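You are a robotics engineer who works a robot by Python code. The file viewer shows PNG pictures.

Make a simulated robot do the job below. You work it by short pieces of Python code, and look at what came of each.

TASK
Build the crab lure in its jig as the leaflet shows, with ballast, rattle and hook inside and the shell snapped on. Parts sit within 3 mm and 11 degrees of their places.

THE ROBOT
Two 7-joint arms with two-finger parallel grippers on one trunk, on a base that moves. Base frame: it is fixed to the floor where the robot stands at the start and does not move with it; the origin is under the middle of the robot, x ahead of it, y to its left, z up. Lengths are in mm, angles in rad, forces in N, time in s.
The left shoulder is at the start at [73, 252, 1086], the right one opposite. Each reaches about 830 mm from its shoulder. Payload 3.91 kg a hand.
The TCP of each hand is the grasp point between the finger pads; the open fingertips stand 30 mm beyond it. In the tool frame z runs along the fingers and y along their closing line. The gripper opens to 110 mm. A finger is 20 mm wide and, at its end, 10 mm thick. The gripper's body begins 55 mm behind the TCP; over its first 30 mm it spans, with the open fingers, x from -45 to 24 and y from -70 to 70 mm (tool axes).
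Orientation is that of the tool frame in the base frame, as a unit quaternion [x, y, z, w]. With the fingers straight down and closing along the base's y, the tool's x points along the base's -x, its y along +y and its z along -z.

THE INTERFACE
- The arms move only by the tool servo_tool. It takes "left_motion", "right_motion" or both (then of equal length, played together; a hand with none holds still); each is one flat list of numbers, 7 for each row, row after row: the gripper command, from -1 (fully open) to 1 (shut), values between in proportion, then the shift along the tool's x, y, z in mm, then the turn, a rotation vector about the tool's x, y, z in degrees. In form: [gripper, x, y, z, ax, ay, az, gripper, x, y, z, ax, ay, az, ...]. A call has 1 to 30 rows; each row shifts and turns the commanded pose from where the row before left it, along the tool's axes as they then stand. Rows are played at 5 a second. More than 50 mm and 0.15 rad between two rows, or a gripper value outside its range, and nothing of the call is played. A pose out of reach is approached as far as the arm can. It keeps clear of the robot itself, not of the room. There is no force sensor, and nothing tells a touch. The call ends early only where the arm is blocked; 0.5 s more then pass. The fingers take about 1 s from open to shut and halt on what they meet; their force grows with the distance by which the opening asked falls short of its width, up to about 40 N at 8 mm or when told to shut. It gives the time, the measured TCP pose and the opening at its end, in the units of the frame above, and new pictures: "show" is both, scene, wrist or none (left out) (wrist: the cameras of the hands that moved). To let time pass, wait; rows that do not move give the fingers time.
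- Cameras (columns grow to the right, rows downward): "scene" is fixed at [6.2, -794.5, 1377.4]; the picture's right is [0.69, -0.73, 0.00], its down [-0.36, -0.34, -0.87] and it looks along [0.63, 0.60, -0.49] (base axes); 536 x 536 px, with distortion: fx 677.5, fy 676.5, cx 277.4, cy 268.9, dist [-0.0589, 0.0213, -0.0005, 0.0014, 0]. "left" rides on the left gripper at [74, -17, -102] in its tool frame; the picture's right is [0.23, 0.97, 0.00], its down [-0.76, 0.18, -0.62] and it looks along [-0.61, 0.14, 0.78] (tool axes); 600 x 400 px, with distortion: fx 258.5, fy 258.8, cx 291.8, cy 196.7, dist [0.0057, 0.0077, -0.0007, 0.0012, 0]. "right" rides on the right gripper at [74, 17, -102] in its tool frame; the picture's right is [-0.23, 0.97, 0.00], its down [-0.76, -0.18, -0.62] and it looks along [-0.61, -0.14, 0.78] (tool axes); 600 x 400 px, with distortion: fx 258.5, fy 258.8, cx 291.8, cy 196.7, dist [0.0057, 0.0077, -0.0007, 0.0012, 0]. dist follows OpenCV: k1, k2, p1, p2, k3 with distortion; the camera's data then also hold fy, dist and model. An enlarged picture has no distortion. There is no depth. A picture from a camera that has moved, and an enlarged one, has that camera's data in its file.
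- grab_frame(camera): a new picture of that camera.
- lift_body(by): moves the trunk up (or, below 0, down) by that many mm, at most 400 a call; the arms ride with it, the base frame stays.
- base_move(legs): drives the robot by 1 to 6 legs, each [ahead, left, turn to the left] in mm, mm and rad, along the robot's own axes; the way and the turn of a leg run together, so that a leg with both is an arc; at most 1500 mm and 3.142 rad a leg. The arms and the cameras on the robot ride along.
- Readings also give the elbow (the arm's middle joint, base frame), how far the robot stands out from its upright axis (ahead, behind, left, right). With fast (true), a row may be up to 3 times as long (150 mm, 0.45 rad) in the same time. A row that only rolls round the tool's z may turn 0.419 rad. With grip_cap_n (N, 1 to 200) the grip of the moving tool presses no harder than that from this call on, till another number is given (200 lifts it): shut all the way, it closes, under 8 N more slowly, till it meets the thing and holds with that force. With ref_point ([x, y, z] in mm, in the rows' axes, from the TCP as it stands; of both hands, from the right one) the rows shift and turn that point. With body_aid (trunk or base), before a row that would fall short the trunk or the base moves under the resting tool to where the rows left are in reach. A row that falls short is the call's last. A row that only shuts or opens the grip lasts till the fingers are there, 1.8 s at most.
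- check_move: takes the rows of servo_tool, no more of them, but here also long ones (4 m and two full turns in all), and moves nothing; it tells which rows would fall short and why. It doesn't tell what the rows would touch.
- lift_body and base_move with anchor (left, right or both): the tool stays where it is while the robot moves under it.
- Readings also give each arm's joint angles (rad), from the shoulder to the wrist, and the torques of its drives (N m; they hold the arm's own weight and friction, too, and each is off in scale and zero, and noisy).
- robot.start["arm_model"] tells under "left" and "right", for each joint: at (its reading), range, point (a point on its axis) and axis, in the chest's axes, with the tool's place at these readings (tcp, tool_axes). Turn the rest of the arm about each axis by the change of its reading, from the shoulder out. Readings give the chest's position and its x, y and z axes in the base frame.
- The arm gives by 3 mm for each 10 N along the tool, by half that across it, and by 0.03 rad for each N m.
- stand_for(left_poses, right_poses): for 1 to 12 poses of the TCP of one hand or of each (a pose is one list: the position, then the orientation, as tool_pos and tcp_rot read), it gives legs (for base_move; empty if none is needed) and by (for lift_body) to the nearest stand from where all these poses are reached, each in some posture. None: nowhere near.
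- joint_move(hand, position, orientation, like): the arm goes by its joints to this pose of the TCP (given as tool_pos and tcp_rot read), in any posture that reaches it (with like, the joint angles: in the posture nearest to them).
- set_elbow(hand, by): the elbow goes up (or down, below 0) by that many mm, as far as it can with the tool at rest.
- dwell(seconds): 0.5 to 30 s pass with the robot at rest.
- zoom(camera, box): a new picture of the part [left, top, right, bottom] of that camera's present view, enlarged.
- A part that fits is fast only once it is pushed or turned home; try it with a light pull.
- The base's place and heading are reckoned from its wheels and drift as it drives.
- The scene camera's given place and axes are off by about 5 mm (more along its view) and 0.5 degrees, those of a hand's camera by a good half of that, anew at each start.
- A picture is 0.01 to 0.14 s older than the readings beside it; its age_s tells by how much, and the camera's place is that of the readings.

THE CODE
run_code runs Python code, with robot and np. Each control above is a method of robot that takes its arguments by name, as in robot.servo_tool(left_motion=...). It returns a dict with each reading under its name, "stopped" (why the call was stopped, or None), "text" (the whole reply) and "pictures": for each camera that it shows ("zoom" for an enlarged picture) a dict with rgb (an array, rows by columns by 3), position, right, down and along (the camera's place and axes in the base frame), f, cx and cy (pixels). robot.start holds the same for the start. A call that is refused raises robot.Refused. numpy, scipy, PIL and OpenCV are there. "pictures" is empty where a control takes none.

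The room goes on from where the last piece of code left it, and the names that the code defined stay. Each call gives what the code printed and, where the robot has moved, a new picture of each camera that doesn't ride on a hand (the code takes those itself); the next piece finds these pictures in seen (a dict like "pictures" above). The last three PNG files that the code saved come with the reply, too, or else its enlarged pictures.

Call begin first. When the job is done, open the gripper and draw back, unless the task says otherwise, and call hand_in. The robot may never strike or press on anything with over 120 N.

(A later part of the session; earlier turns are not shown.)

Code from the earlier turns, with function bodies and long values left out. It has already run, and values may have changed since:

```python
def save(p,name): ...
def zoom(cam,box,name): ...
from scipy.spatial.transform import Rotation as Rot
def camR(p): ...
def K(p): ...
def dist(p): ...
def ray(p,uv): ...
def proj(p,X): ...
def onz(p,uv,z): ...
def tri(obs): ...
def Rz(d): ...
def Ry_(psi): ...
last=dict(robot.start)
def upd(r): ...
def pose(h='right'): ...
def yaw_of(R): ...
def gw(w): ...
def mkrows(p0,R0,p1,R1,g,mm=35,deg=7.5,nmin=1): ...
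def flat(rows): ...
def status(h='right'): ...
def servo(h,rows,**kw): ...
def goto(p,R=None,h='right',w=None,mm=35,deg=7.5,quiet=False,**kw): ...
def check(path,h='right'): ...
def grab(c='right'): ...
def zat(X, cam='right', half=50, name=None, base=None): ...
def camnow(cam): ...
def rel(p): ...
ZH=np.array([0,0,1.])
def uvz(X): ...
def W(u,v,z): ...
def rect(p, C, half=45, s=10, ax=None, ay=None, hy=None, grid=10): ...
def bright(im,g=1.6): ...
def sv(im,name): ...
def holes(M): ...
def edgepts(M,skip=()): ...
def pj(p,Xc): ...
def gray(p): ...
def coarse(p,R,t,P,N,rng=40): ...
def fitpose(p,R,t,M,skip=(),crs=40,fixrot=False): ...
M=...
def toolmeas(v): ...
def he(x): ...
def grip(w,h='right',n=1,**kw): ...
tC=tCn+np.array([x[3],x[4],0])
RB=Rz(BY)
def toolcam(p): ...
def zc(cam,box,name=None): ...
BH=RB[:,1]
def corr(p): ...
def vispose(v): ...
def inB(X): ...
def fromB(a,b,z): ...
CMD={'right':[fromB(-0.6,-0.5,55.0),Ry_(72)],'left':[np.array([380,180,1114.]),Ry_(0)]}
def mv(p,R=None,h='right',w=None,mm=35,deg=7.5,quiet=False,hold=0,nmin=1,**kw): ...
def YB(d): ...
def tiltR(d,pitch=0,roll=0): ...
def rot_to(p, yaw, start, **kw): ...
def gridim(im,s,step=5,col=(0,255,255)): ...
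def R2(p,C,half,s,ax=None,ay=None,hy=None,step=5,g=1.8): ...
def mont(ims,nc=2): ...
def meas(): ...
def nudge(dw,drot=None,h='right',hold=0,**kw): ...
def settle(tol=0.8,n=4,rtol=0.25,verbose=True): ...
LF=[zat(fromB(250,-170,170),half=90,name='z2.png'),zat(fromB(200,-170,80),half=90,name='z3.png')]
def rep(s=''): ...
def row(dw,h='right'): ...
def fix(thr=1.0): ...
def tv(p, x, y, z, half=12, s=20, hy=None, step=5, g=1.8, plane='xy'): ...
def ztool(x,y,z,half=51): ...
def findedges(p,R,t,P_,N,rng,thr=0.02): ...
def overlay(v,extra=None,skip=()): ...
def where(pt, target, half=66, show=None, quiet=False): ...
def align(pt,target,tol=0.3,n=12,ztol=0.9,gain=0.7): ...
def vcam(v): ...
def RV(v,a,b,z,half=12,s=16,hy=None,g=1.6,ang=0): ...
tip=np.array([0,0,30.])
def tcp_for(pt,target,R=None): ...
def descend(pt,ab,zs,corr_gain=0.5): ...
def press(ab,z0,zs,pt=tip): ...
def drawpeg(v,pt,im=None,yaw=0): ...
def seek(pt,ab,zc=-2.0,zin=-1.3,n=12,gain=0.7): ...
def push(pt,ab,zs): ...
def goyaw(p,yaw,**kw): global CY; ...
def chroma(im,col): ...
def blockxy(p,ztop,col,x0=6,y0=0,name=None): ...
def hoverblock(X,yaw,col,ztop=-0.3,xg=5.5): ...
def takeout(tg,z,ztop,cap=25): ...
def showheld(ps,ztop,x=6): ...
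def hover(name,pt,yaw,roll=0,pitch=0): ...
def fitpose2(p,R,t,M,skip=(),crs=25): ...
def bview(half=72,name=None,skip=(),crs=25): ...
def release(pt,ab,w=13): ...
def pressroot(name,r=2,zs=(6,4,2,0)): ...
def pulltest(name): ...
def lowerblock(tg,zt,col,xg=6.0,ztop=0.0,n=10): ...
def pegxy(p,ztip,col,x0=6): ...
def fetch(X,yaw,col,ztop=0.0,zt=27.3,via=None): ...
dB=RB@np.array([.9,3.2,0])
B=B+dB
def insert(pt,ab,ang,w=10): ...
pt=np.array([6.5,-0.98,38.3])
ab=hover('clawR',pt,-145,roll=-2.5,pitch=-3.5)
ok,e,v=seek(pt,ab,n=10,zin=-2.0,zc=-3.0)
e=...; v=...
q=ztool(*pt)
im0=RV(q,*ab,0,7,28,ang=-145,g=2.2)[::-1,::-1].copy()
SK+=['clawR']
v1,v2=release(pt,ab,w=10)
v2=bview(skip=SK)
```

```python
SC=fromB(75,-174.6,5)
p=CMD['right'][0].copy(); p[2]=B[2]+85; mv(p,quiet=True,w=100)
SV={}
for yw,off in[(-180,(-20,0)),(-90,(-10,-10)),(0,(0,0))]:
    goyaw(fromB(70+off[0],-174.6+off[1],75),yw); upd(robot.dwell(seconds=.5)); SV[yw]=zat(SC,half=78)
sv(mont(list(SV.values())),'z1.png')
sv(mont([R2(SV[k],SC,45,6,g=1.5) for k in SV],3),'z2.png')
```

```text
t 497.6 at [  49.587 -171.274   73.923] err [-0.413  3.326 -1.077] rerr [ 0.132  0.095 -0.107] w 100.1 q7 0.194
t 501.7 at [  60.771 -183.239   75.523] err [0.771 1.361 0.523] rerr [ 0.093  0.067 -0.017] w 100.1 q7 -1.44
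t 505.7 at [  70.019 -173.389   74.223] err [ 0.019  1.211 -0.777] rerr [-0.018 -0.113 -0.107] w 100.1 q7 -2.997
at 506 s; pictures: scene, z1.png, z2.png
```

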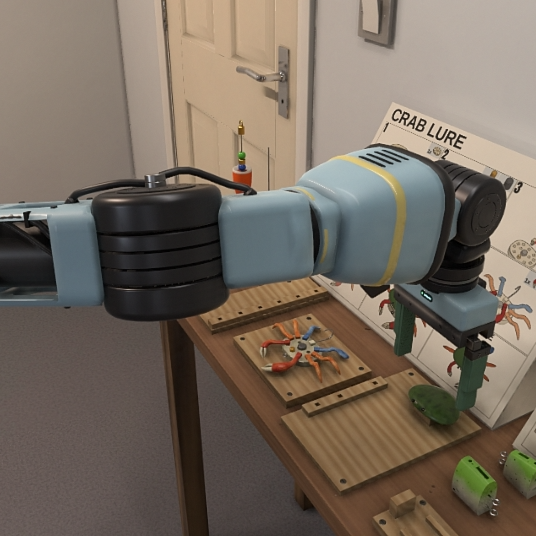

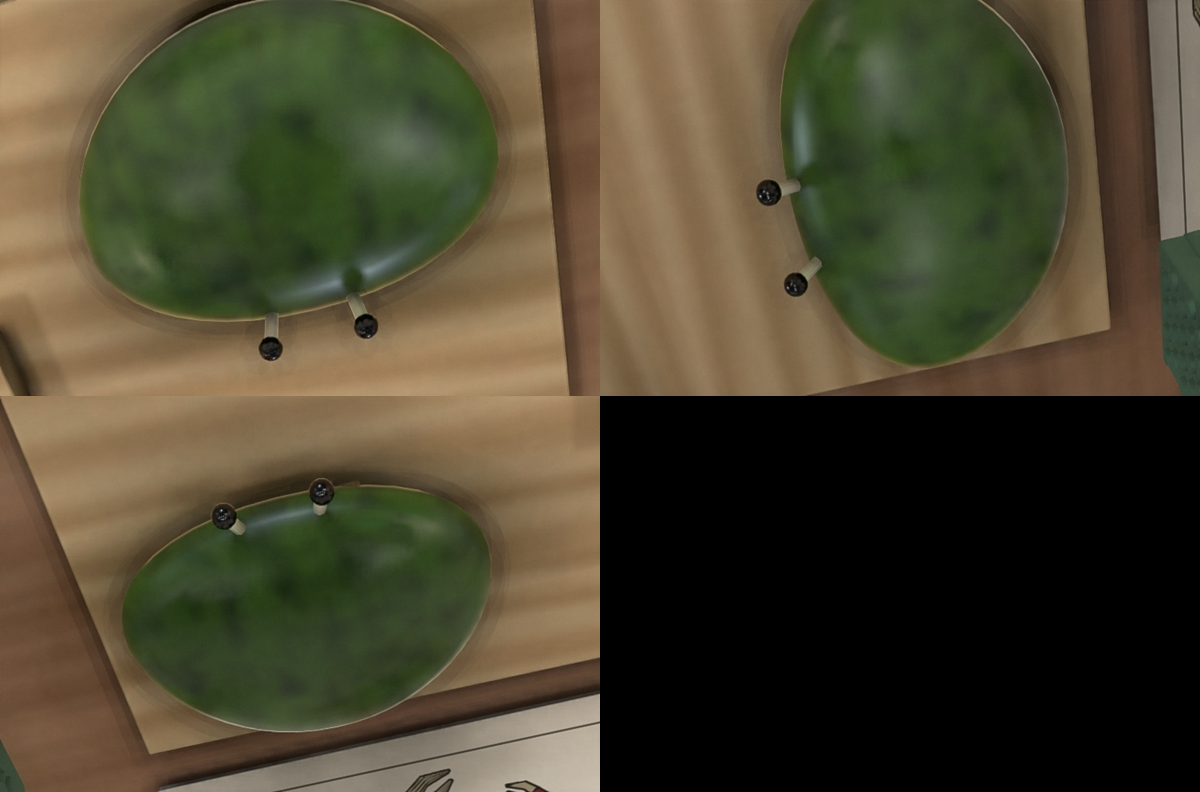

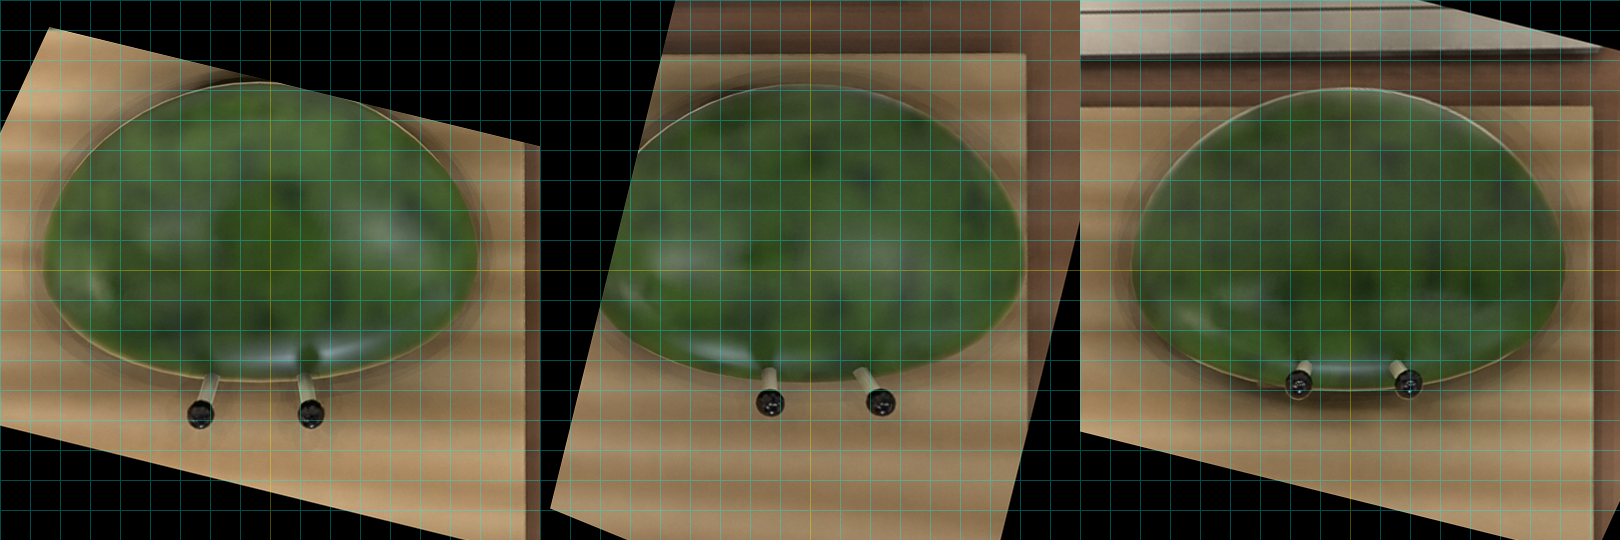

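```python
p=CMD['right'][0].copy(); mv(fromB(0,-120,110),quiet=True)
zs=zc('scene',[420,315,510,405])
ang=np.arctan2(917.5-766,1080.6-812); UH0=Rz(-18.5)[:,0]; VH0=Rz(-18.5)[:,1]
up=UH0*np.sin(ang)+ZH*np.cos(ang); nrm=np.cross(VH0,up); X0=np.array([755.58,-153.55,812.])
o,d=ray(zs,(280,300)); Xc=o+d*((X0-o)@nrm)/(d@nrm)
im=rect(zs,Xc,60,8,-VH0,-up); sv(gridim(bright(im,1.4),8),'z1.png')
pl=dict(LF[1]); pl['position']=pl['position']; c=corr(LF[1]); o,d=ray(c,(110,110)); Xc=o+d*((X0-o)@nrm)/(d@nrm)
im=rect(c,Xc,60,8,-VH0,-up); sv(gridim(bright(im,1.4),8),'z2.png')
```

```text
at 507 s; pictures: scene, z1.png, z2.png
```

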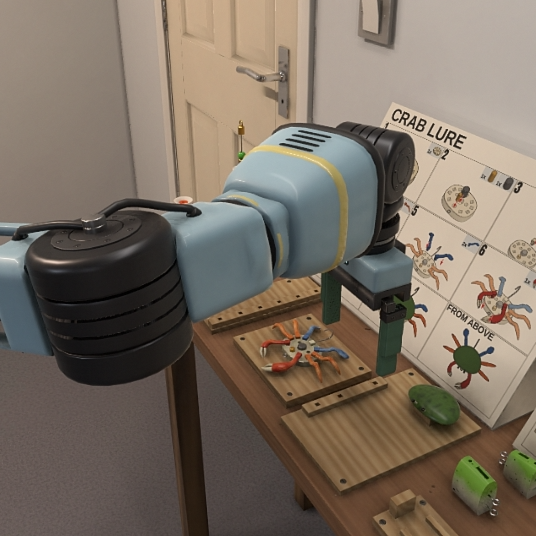

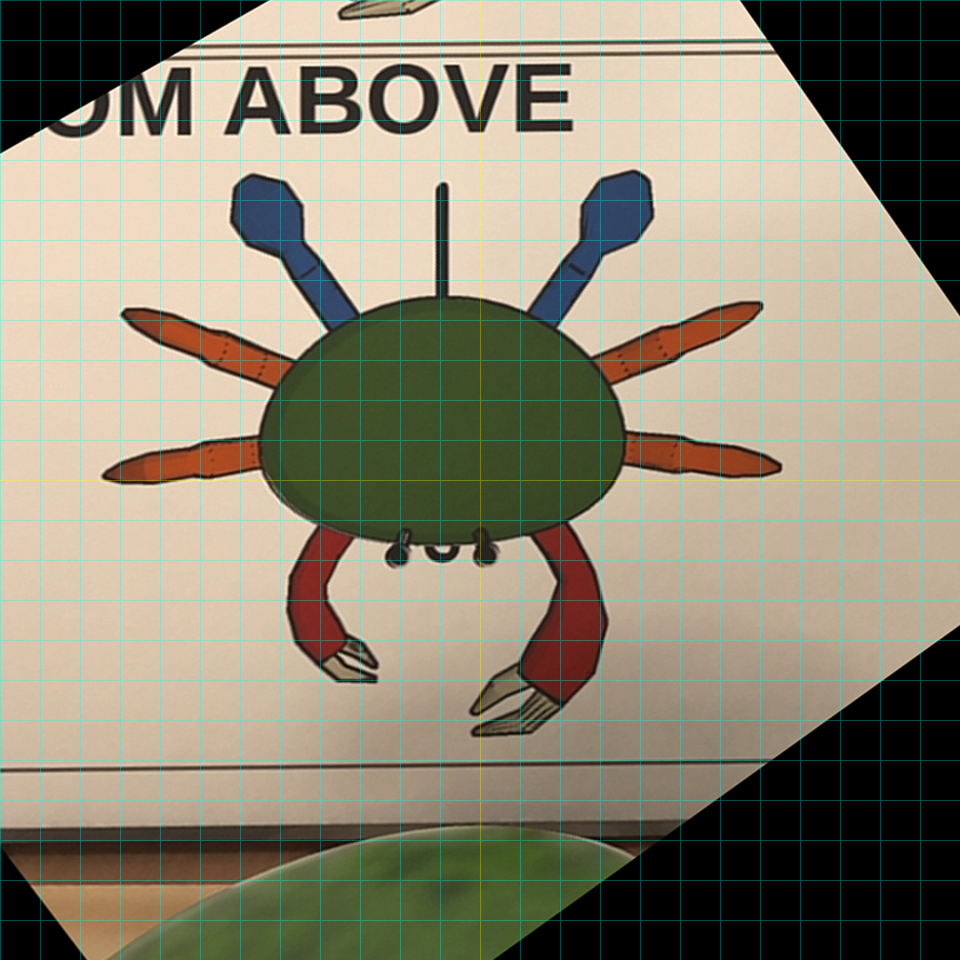

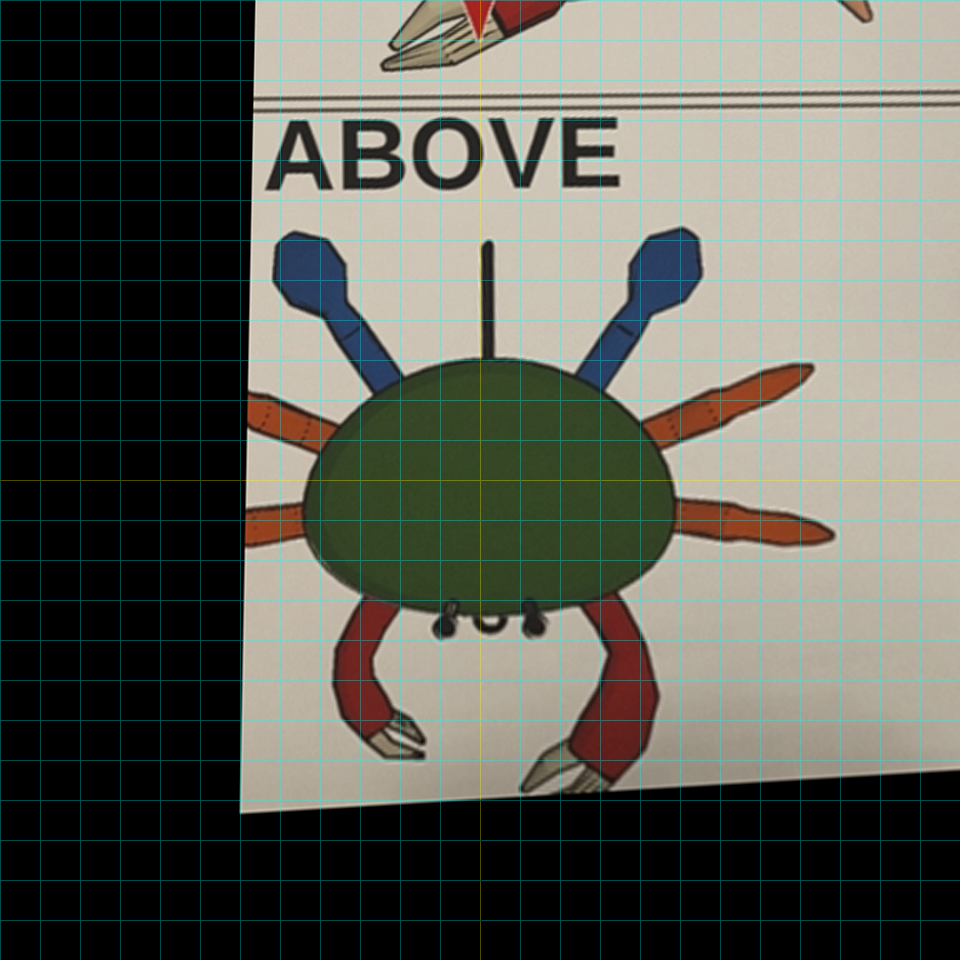

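```python
RS=tiltR(0,pitch=-45); corner=np.array([9.7,0,30.])
print(RB.T@RS)
gp=(83.5,-174.0,-2.5)
path=[(fromB(0,-120,130),RS),(tcp_for(corner,(gp[0],gp[1],45),RS),RS),(tcp_for(corner,gp,RS),RS),(tcp_for(corner,(gp[0],gp[1],45),RS),RS),(tcp_for(corner,(2.5,0,45),RS),RS),(tcp_for(corner,(2.5,0,1),RS),RS)]
print(check(path))
print([inB(p+R@tC) for p,R in path])
```

```text
[[-0.707  0.     0.707]
 [-0.     1.     0.   ]
 [-0.707  0.    -0.707]]
every row is in reach
[array([-129.991, -102.202,  150.906]), array([ -60.845, -156.202,   93.978]), array([ -60.845, -156.202,   46.478]), array([ -60.845, -156.202,   93.978]), array([-141.845,   17.798,   93.978]), array([-141.845,   17.798,   49.978])]
at 507 s; pictures: scene
```

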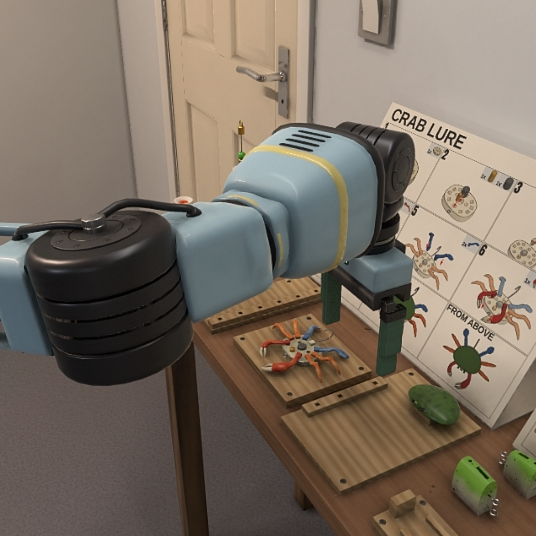

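```python
mv(fromB(25,0,85),YB(0),hold=1,w=110); fix()
vt=bview(skip=SK); wide=zat(B,half=165); wide['R'],wide['t']=vt['R'],vt['t']
t,Q=vispose(vt); tm,Qm=meas(); print('rd-vis',RB.T@(tm-t),Rot.from_matrix(Qm@Q.T).as_rotvec(degrees=True))
sv(RV(wide,0,0,-8,85,6,g=1.3),'z1.png')
mv(fromB(0,0,120),RS,hold=1,deg=6); print(last['right_joint angles'],last['right_elbow']); fix()
mv(tcp_for(corner,(2.5,0,45)),mm=12,hold=1); fix()
p=grab(); save(p,'z2.png'); vl=zat(B,half=66,name='z3.png')
```

```text
t 508.7 at [25.03   2.641 85.423] err [0.03  2.641 0.423] rerr [-0.15  -0.208 -0.107] w 110.1 q7 -2.443
  fix [ 0.283 -3.298 -0.555] -> [-0.637  0.746 -0.696]
rd-vis [-0.981  0.225 -0.043] [-0.    -0.003 -1.096]
t 511.5 at [  0.844  -0.722 119.123] err [ 0.844 -0.722 -0.877] rerr [-0.077 -0.013  0.071] w 110.1 q7 -1.901
[-0.291, 1.724, 0.82, 2.19, -2.234, 1.157, -1.901] [187.3, -454.6, 1114.5]
  fix [-0.429  0.97   0.441] -> [-0.551 -0.867 -0.551]
t 513.6 at [-11.522   0.3    75.823] err [0.332 0.3   2.751] rerr [-0.034 -0.02  -0.034] w 110.1 q7 -1.791
  fix [-0.486 -0.259 -2.413] -> [ 0.022 -0.996  0.298]
at 514 s; pictures: scene, z1.png, z2.png, z3.png
```

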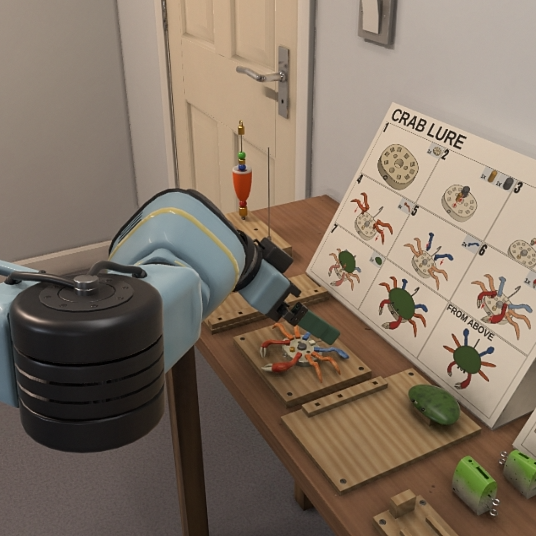

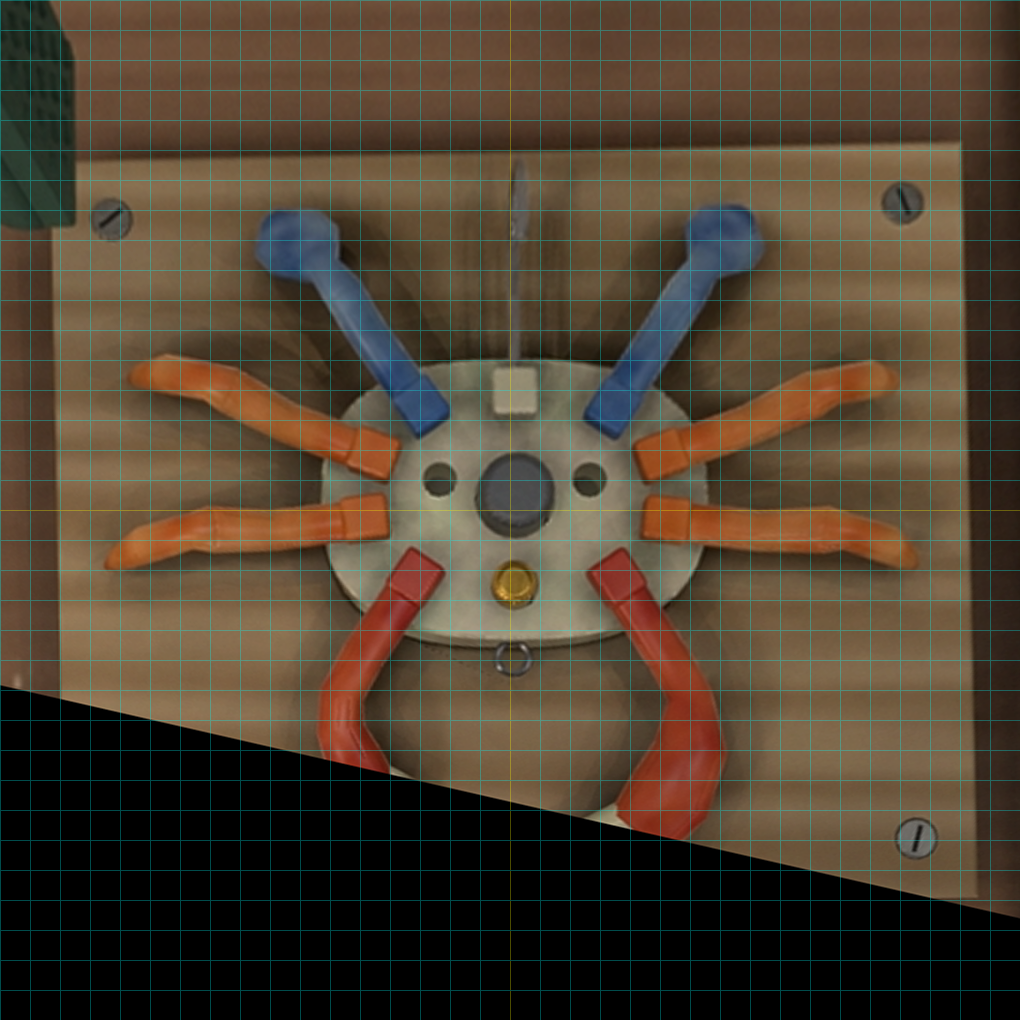

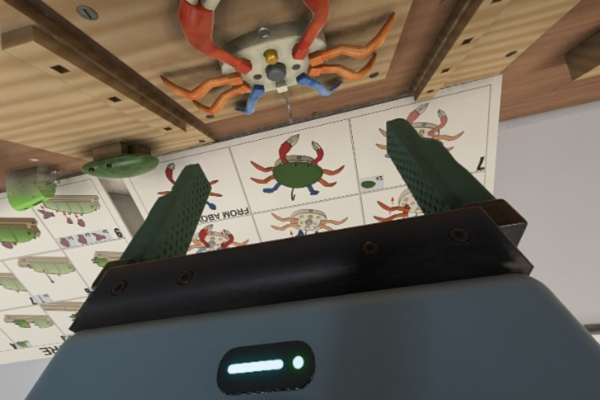

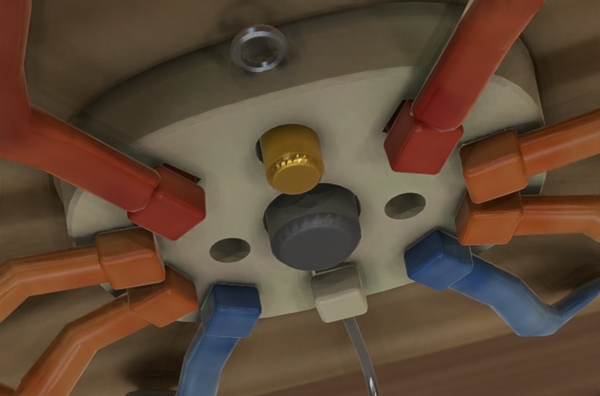

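```python
def upr(p,g=1.5): return bright(p['rgb'],g)[::-1,::-1].copy()
mv(tcp_for(corner,(10,-60,55)),mm=20,quiet=True); mv(tcp_for(corner,(gp[0],gp[1],45)),mm=20,w=90,hold=1); fix()
mv(tcp_for(corner,(gp[0],gp[1],20)),mm=8,hold=1); fix()
a=zat(fromB(80,-174,3),half=102); sv(upr(a),'z1.png')
mv(tcp_for(corner,(gp[0],gp[1],3)),mm=5,hold=1); fix()
a=zat(fromB(80,-174,3),half=102); sv(upr(a),'z2.png'); zat(fromB(80,-174,3)-dB,'scene',50,'z3.png')
```

```text
t 517.4 at [  69.2   -174.718   70.523] err [ 0.054 -0.718 -2.549] rerr [-0.061  0.199 -0.195] w 89.5 q7 -2.529
  fix [0.393 0.526 2.63 ] -> [-0.861  0.351  0.455]
t 519.1 at [  69.579 -174.591   48.823] err [ 0.433 -0.591  0.751] rerr [-0.061  0.199 -0.195] w 89.5 q7 -2.475
  fix [-0.113  0.211 -0.787] -> [-0.113  0.211 -0.787]
t 520.6 at [  69.355 -172.979   32.223] err [0.209 1.021 1.151] rerr [-0.061  0.199 -0.195] w 89.5 q7 -2.433
  fix [ 0.565 -0.787 -1.297] -> [-0.509 -0.628 -1.038]
at 521 s; pictures: scene, z1.png, z2.png, z3.png
```

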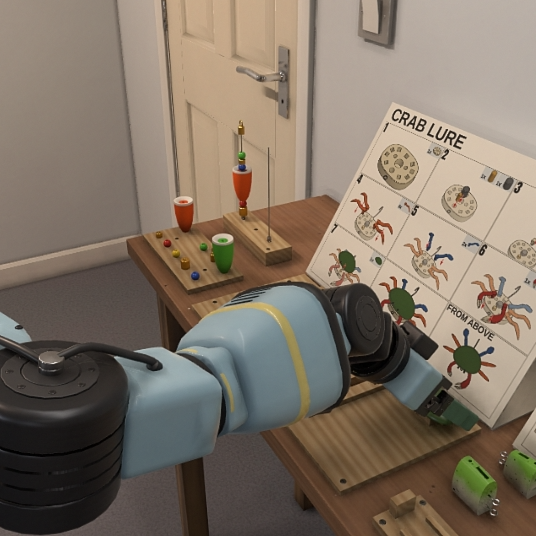

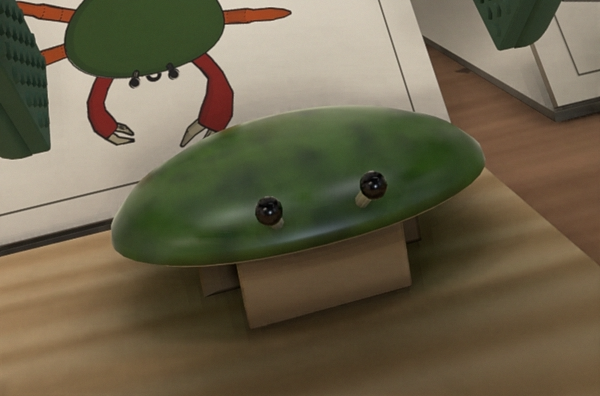

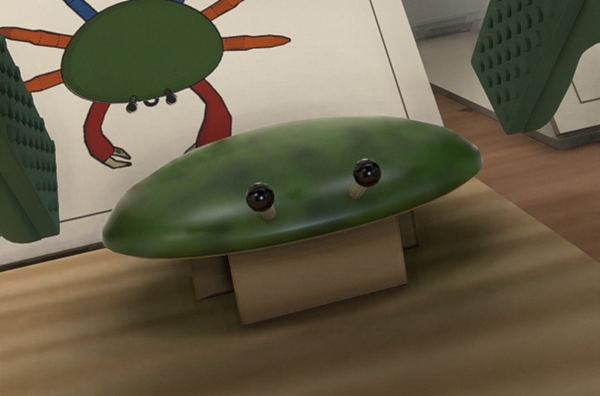

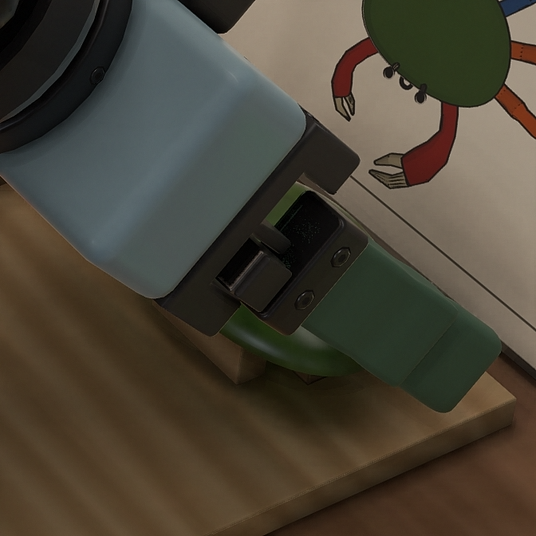

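```python
sv(np.vstack([R2(a,fromB(76.5,-174,3),50,12,-BH,-ZH,20,g=1.6),R2(a,fromB(53.8,-174,3),50,12,-BH,-ZH,20,g=1.6)]),'z1.png')
t,Q=meas(); print(inB(t+Q@corner))
```

```text
[  83.89  -173.445    3.978]
at 521 s; pictures: z1.png
```

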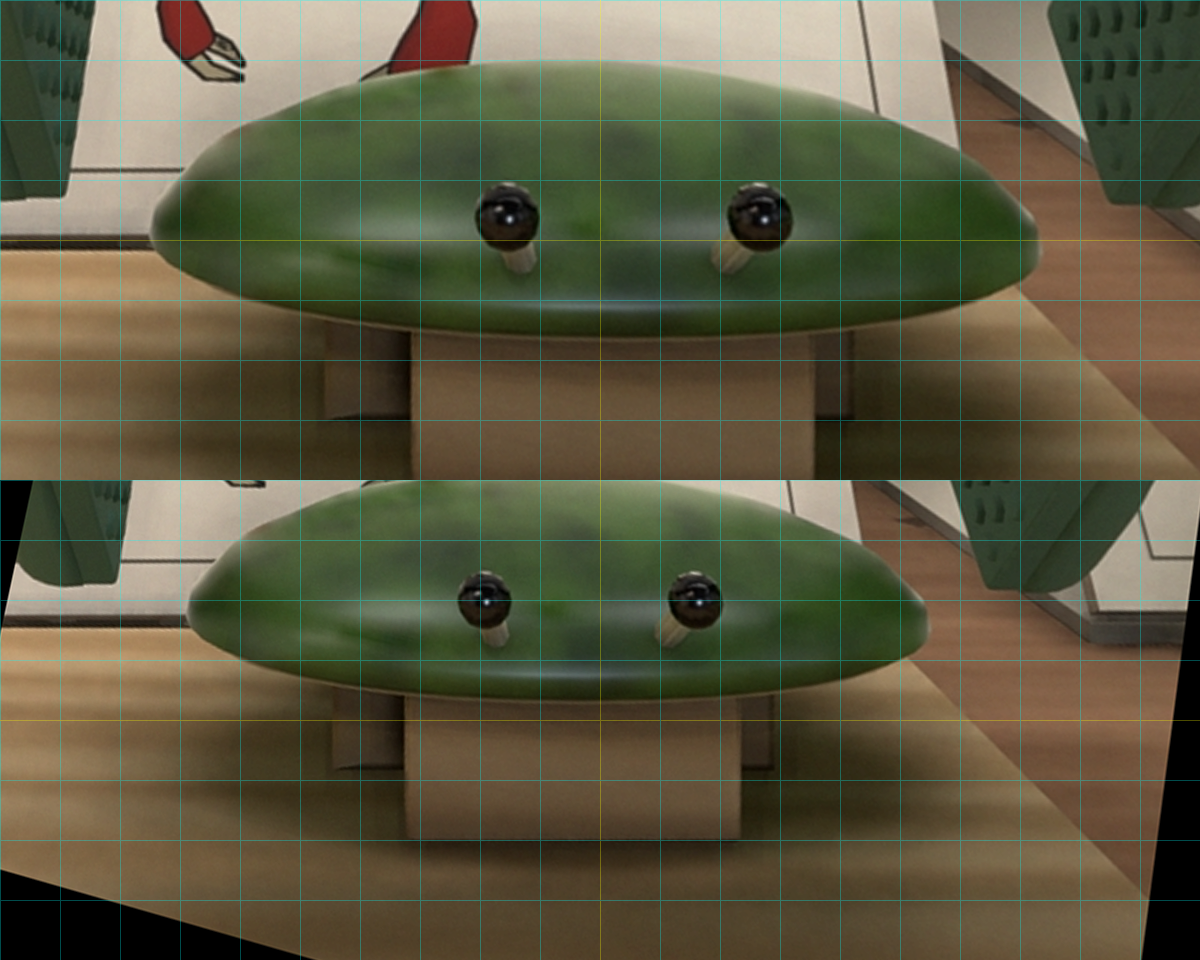

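```python
gp=(83.0,-173.3,-2.5)
mv(tcp_for(corner,gp),mm=3,hold=1,w=82); t,Q=fix(.9); print(inB(t+Q@corner))
a0=zat(fromB(80,-174,3),half=102); TG=(t,Q)
grip(0,grip_cap_n=20,n=3)
a1=zat(fromB(80,-174,3),half=102)
sv(mont([upr(a0),upr(a1),zat(fromB(80,-174,3)-dB,'scene',50)]),'z1.png')
```

```text
t 521.8 at [  68.915 -174.814   27.423] err [ 0.269 -1.514  1.851] rerr [ 0.07   0.07  -0.249] w 81.6 q7 -2.419
  fix [-0.203  0.92  -1.92 ] -> [-0.394  0.623 -0.467]
[  83.293 -173.951   -2.085]
width 70.7
at 524 s; pictures: scene, z1.png
```

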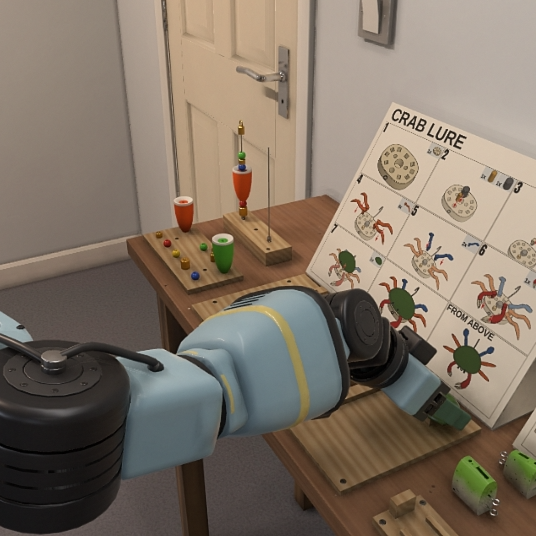

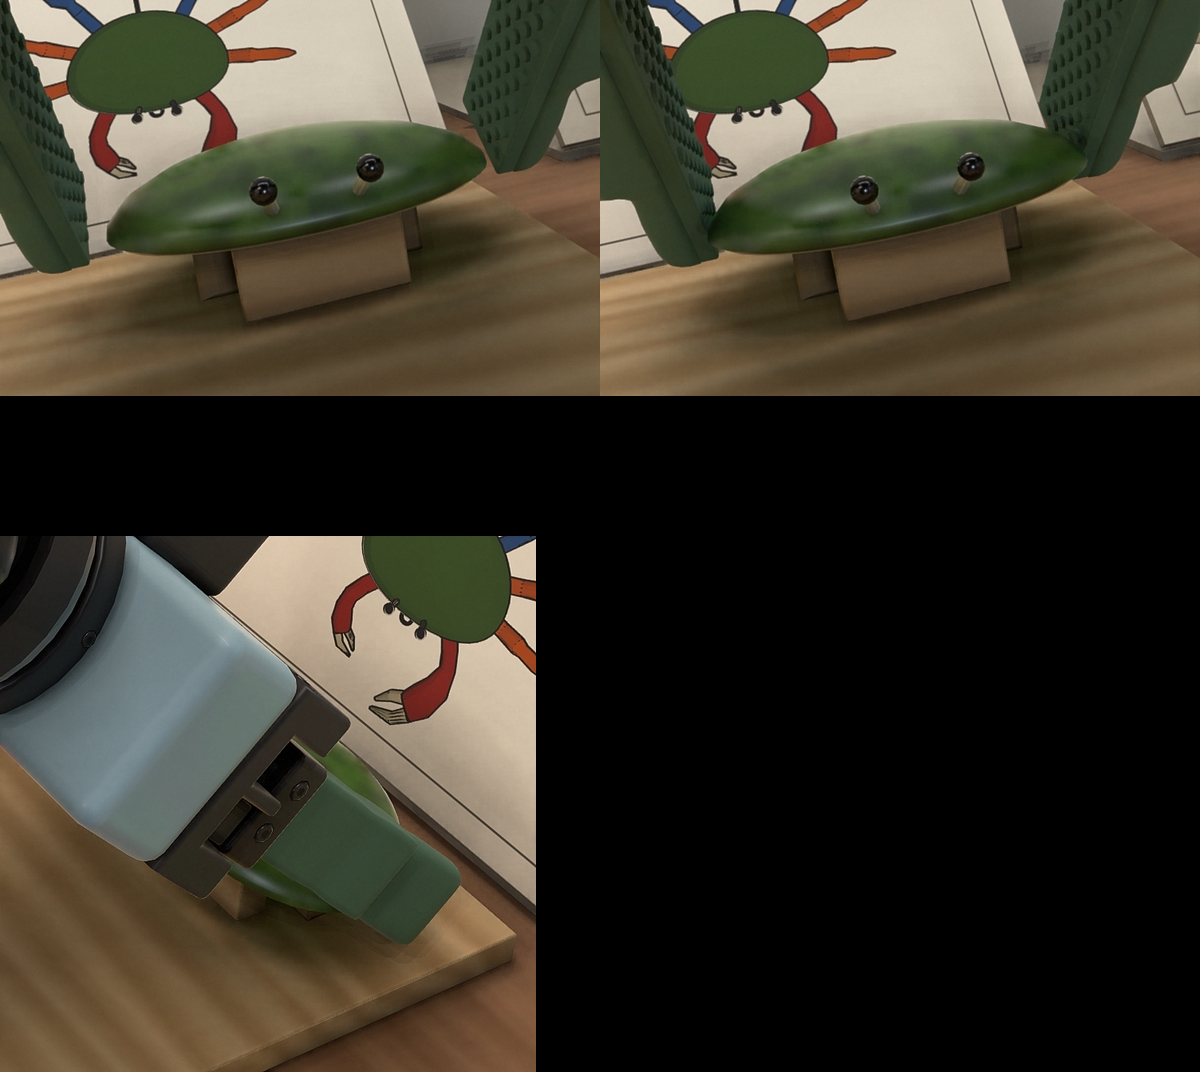

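```python
def zsh(half=102): return ztool(12,0,22,half=half)
b0=zsh()
mv(tcp_for(corner,(gp[0],gp[1],2)),mm=1.5,hold=1); b1=zsh()
sv(mont([upr(b0),upr(b1)]),'z1.png')
```

```text
t 524.6 at [  67.585 -173.677   29.323] err [-1.061 -0.377 -0.749] rerr [ 0.027  0.077 -0.145] w 70.7 q7 -2.424
at 525 s; pictures: scene, z1.png
```

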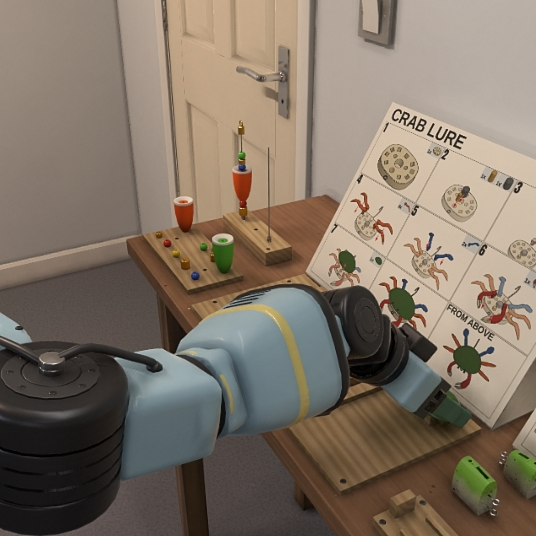

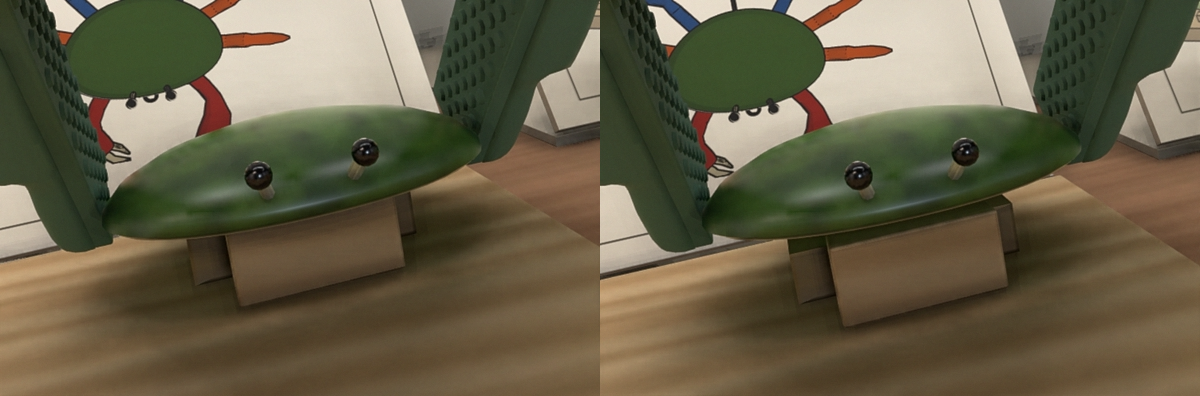

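```python
mv(tcp_for(corner,(gp[0],gp[1],16)),mm=3,hold=1,quiet=True); mv(tcp_for(corner,(gp[0]-10,gp[1],35)),mm=5,hold=1)
b2=zsh(); b3=ztool(17,0,29,half=51)
sv(mont([upr(b2),upr(b3,2.2)]),'z1.png')
# level frame fixed to the tool: origin at finger corner, axes a,b,z
RL=RS.T@RB   # level->tool
def lev(x): return corner+RL@np.array(x,float)
def tlv(p,c,half,s,hy,step=2,g=2.): return gridim(bright(rect(toolcam(p),lev(c),half,s,-RL[:,1],-RL[:,2],hy),g),s,step)
sv(tlv(b3,(0.7,0,0),22,28,12),'z2.png')
```

```text
t 527.3 at [  59.679 -173.691   62.123] err [ 1.034 -0.391 -0.949] rerr [ 0.044  0.182 -0.152] w 70.7 q7 -2.517
at 527 s; pictures: scene, z1.png, z2.png
```

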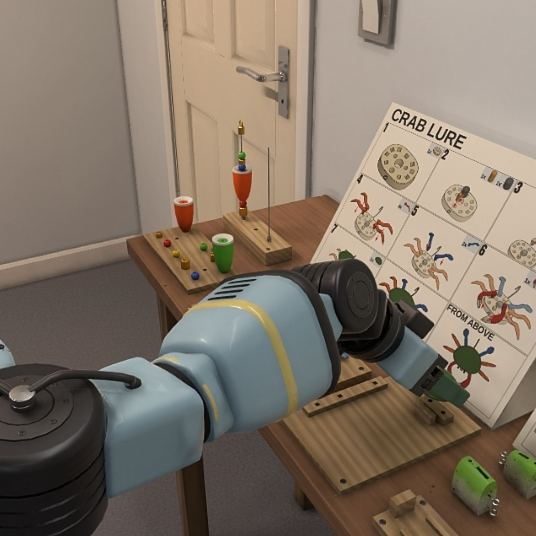

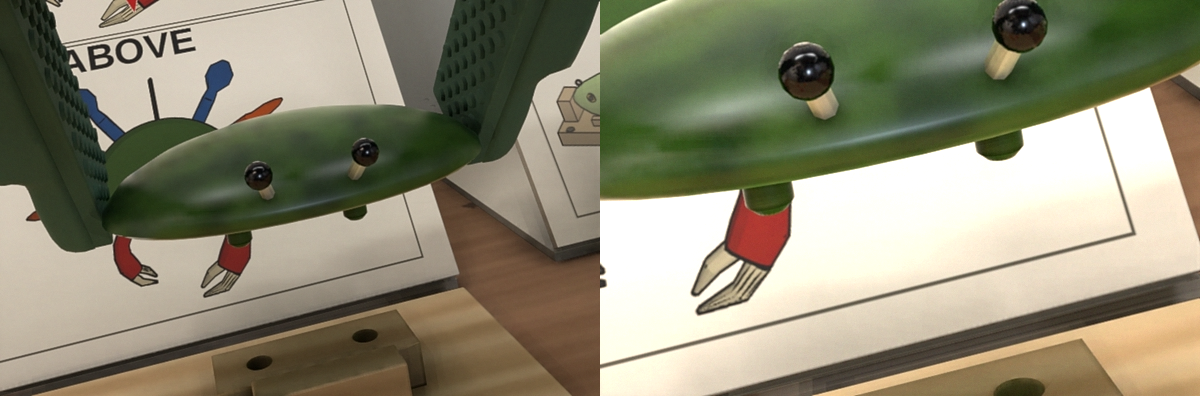

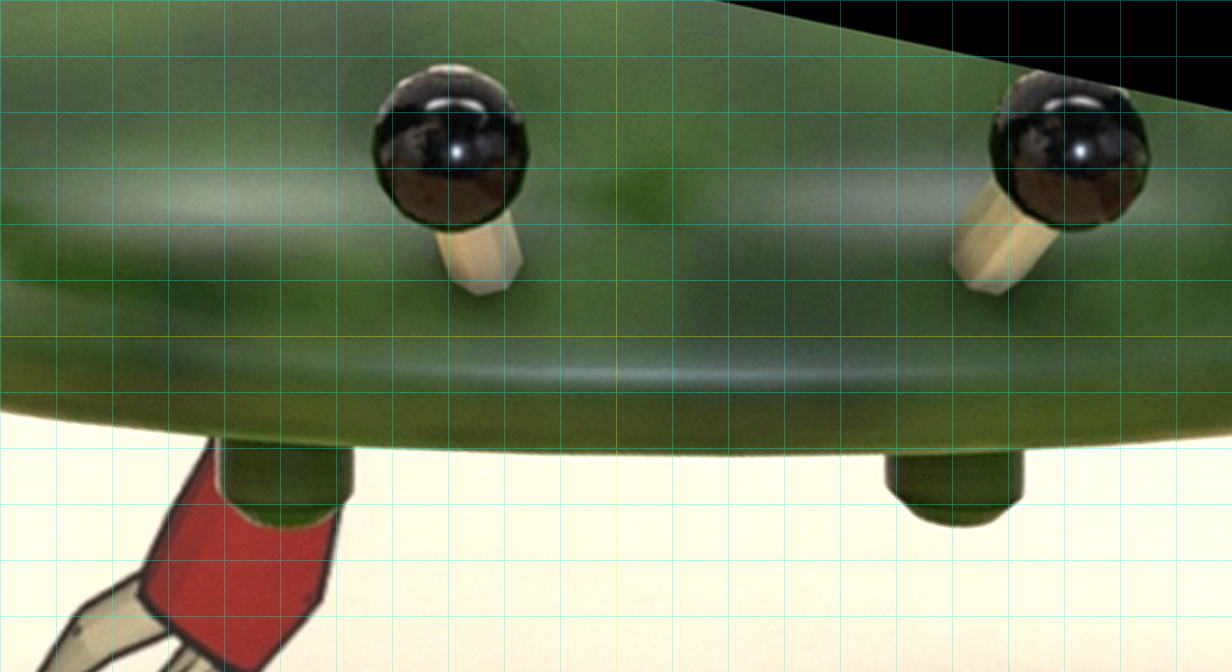

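```python
pt=lev((1.0,-0.13,-6.25)); print(pt)
RS2=Rz(-1.1)@RS
mv(tcp_for(pt,(60,-174,45)),mm=8,quiet=True)
mv(tcp_for(pt,(3,0,45),RS2),RS2,mm=15,hold=1); fix()
mv(tcp_for(pt,(3,0,25)),mm=6,hold=1); t,Q=fix()
def lowview(half=60,show=True):
    v=zat(fromB(3,0,3),half=half); c=corr(v)
    R=camR(c)@RB@Rz(-1.1); t=camR(c)@(B+RB@BOFF-c['position'])
    v['R'],v['t'],v['e'],v['err']=fitpose2(v,R,t,M,SK,crs=14)
    t,Q=vispose(v); tm,Qm=meas(); x=inB(t+Q@pt)
    print('pins at',x-[3,0,0],'read',inB(tm+Qm@pt)-BOFF-[3,0,0],'yaw',(RB.T@Rot.from_matrix(Q@RS.T).as_rotvec(degrees=True)),'n',v['e'][2].sum(),'%.2f'%v['err'])
    return x-[3,0,0],v
BOFF=np.array([-0.6,0.3,0])
e,v=lowview(); sv(mont([upr(v),overlay(v,skip=SK)[::-1,::-1].copy(),upr(zsh())]),'z1.png')
```

```text
[13.412 -0.13  35.127]
t 531.8 at [-11.713   1.185  76.223] err [ 0.636  0.76  -3.099] rerr [ 0.01   0.143 -0.182] w 70.7 q7 -1.745
  fix [-0.682  0.084  2.761] -> [ 0.703 -0.737  0.433]
t 533.5 at [-12.186   0.078  60.323] err [ 0.163 -0.347  1.001] rerr [ 0.01   0.143 -0.182] w 70.7 q7 -1.714
  fix [ 0.33  -0.052 -1.741] -> [-0.041  0.563  0.821]
pins at [ 0.44  -1.644 25.208] read [ 0.548 -0.893 24.138] yaw [0.029 0.173 0.108] n 44 0.20
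at 534 s; pictures: scene, z1.png
```

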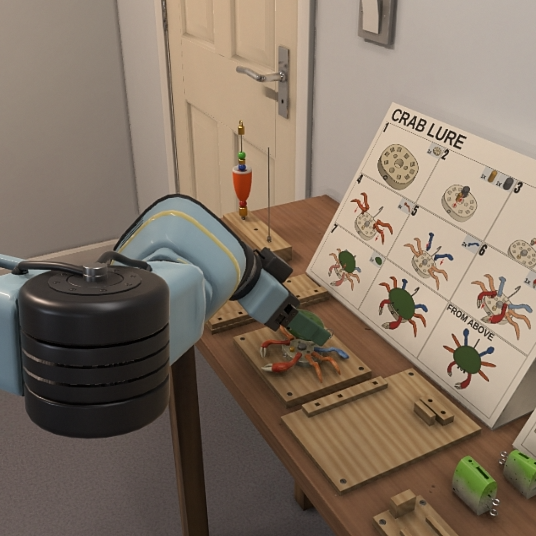

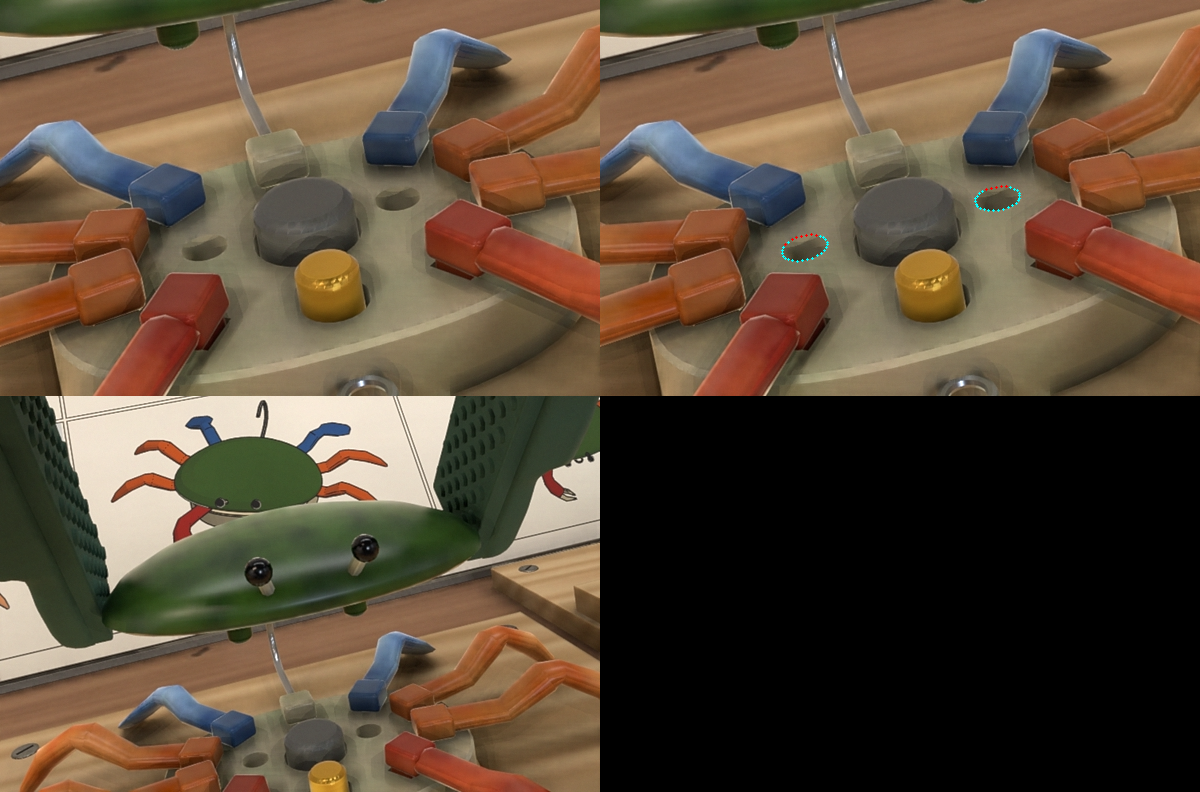

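```python
nudge(RB@np.array([-.3,1.2,0]))
ims=[]
for z in (14,8,3):
    mv(tcp_for(pt,(3,0,z)),mm=3,hold=1,quiet=True); e,v=lowview(); ims.append(overlay(v,skip=SK)[::-1,::-1].copy())
    if z>3:
        d=e-[0,0,z]; nudge(-RB@d*.6)
ims.append(upr(zsh()))
sv(mont(ims),'z1.png')
```

```text
pins at [ 0.075 -0.484 14.578] read [ 0.889 -0.186 13.897] yaw [-0.053  0.215  0.069] n 48 0.16
pins at [ 0.787 -1.021  8.813] read [1.72  0.39  8.963] yaw [0.017 0.074 0.221] n 42 0.22
pins at [0.467 0.914 2.624] read [1.29  1.745 1.996] yaw [-0.03   0.244  0.175] n 47 0.21
at 538 s; pictures: scene, z1.png
```

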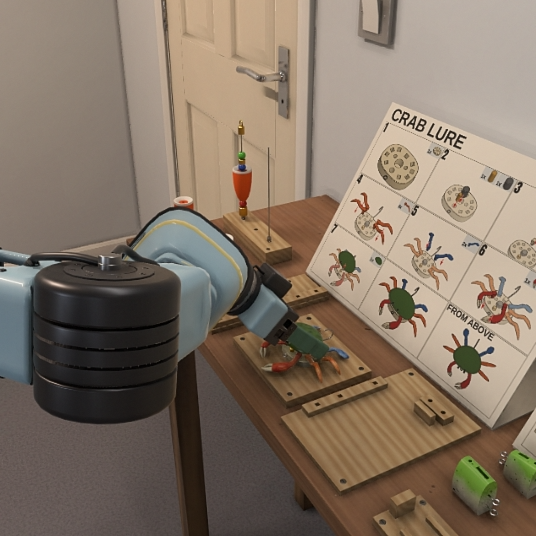

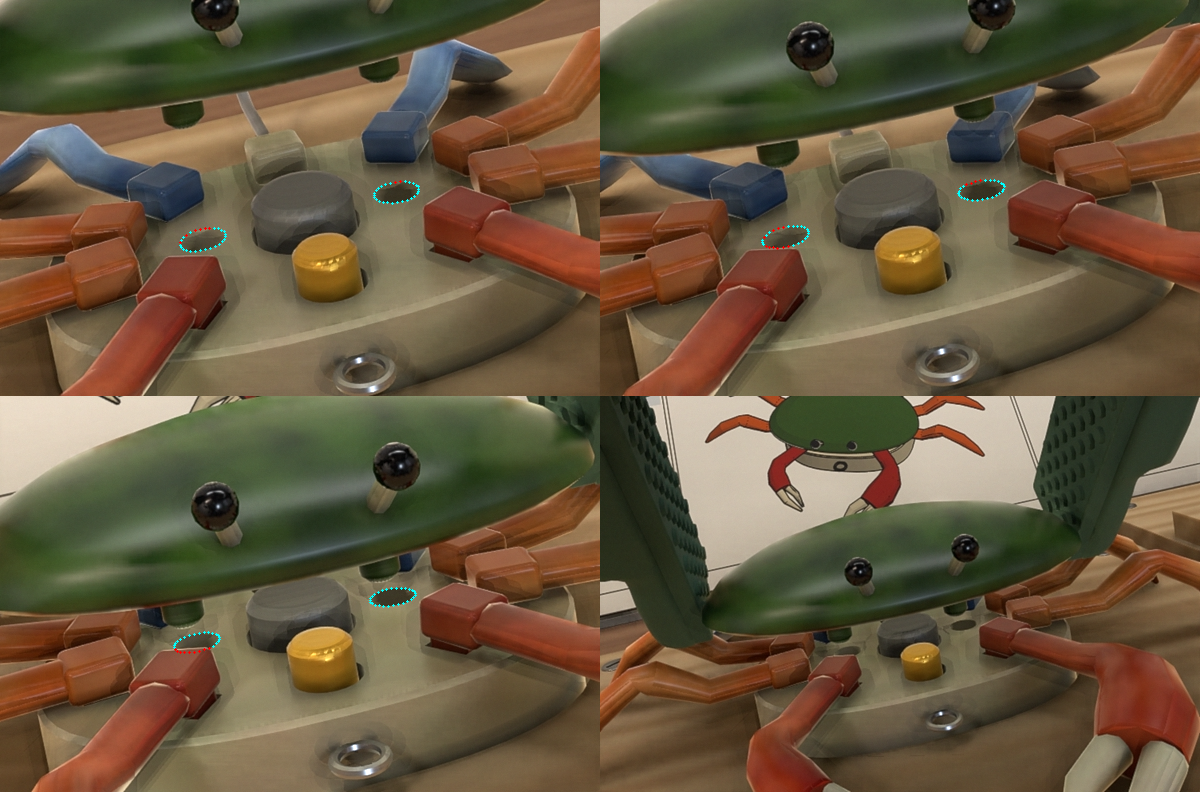

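```python
for i in range(8):
    d=e-[-.15,0,2.4]
    if np.hypot(*d[:2])<.4: break
    nudge(-RB@d*.55); e,v=lowview()
CMD['right'][0]=tcp_for(pt,(3,0,2.4))
ims=[upr(v)]
for z in (0.3,-1.7):
    mv(tcp_for(pt,(3,0,z)),mm=1.2,quiet=True); e,v=lowview(); print(last['right_joint torques']); ims.append(overlay(v,skip=SK)[::-1,::-1].copy())
ims.append(upr(zsh()))
sv(mont(ims),'z1.png')
```

```text
pins at [-0.028 -0.009  2.582] read [0.846 0.508 1.978] yaw [-0.04   0.203  0.17 ] n 45 0.09
pins at [-0.34   0.411  1.507] read [0.029 1.172 1.73 ] yaw [-0.027  0.118  0.013] n 37 0.22
[9.16, 7.44, 7.06, -0.43, -0.57, -0.04, 0.13]
pins at [-0.92   0.435 -1.169] read [ 0.279  1.311 -1.521] yaw [-0.139  0.096 -0.441] n 14 0.32
[8.88, 7.4, 7.04, -0.72, -0.53, -0.17, 0.15]
at 540 s; pictures: scene, z1.png
```

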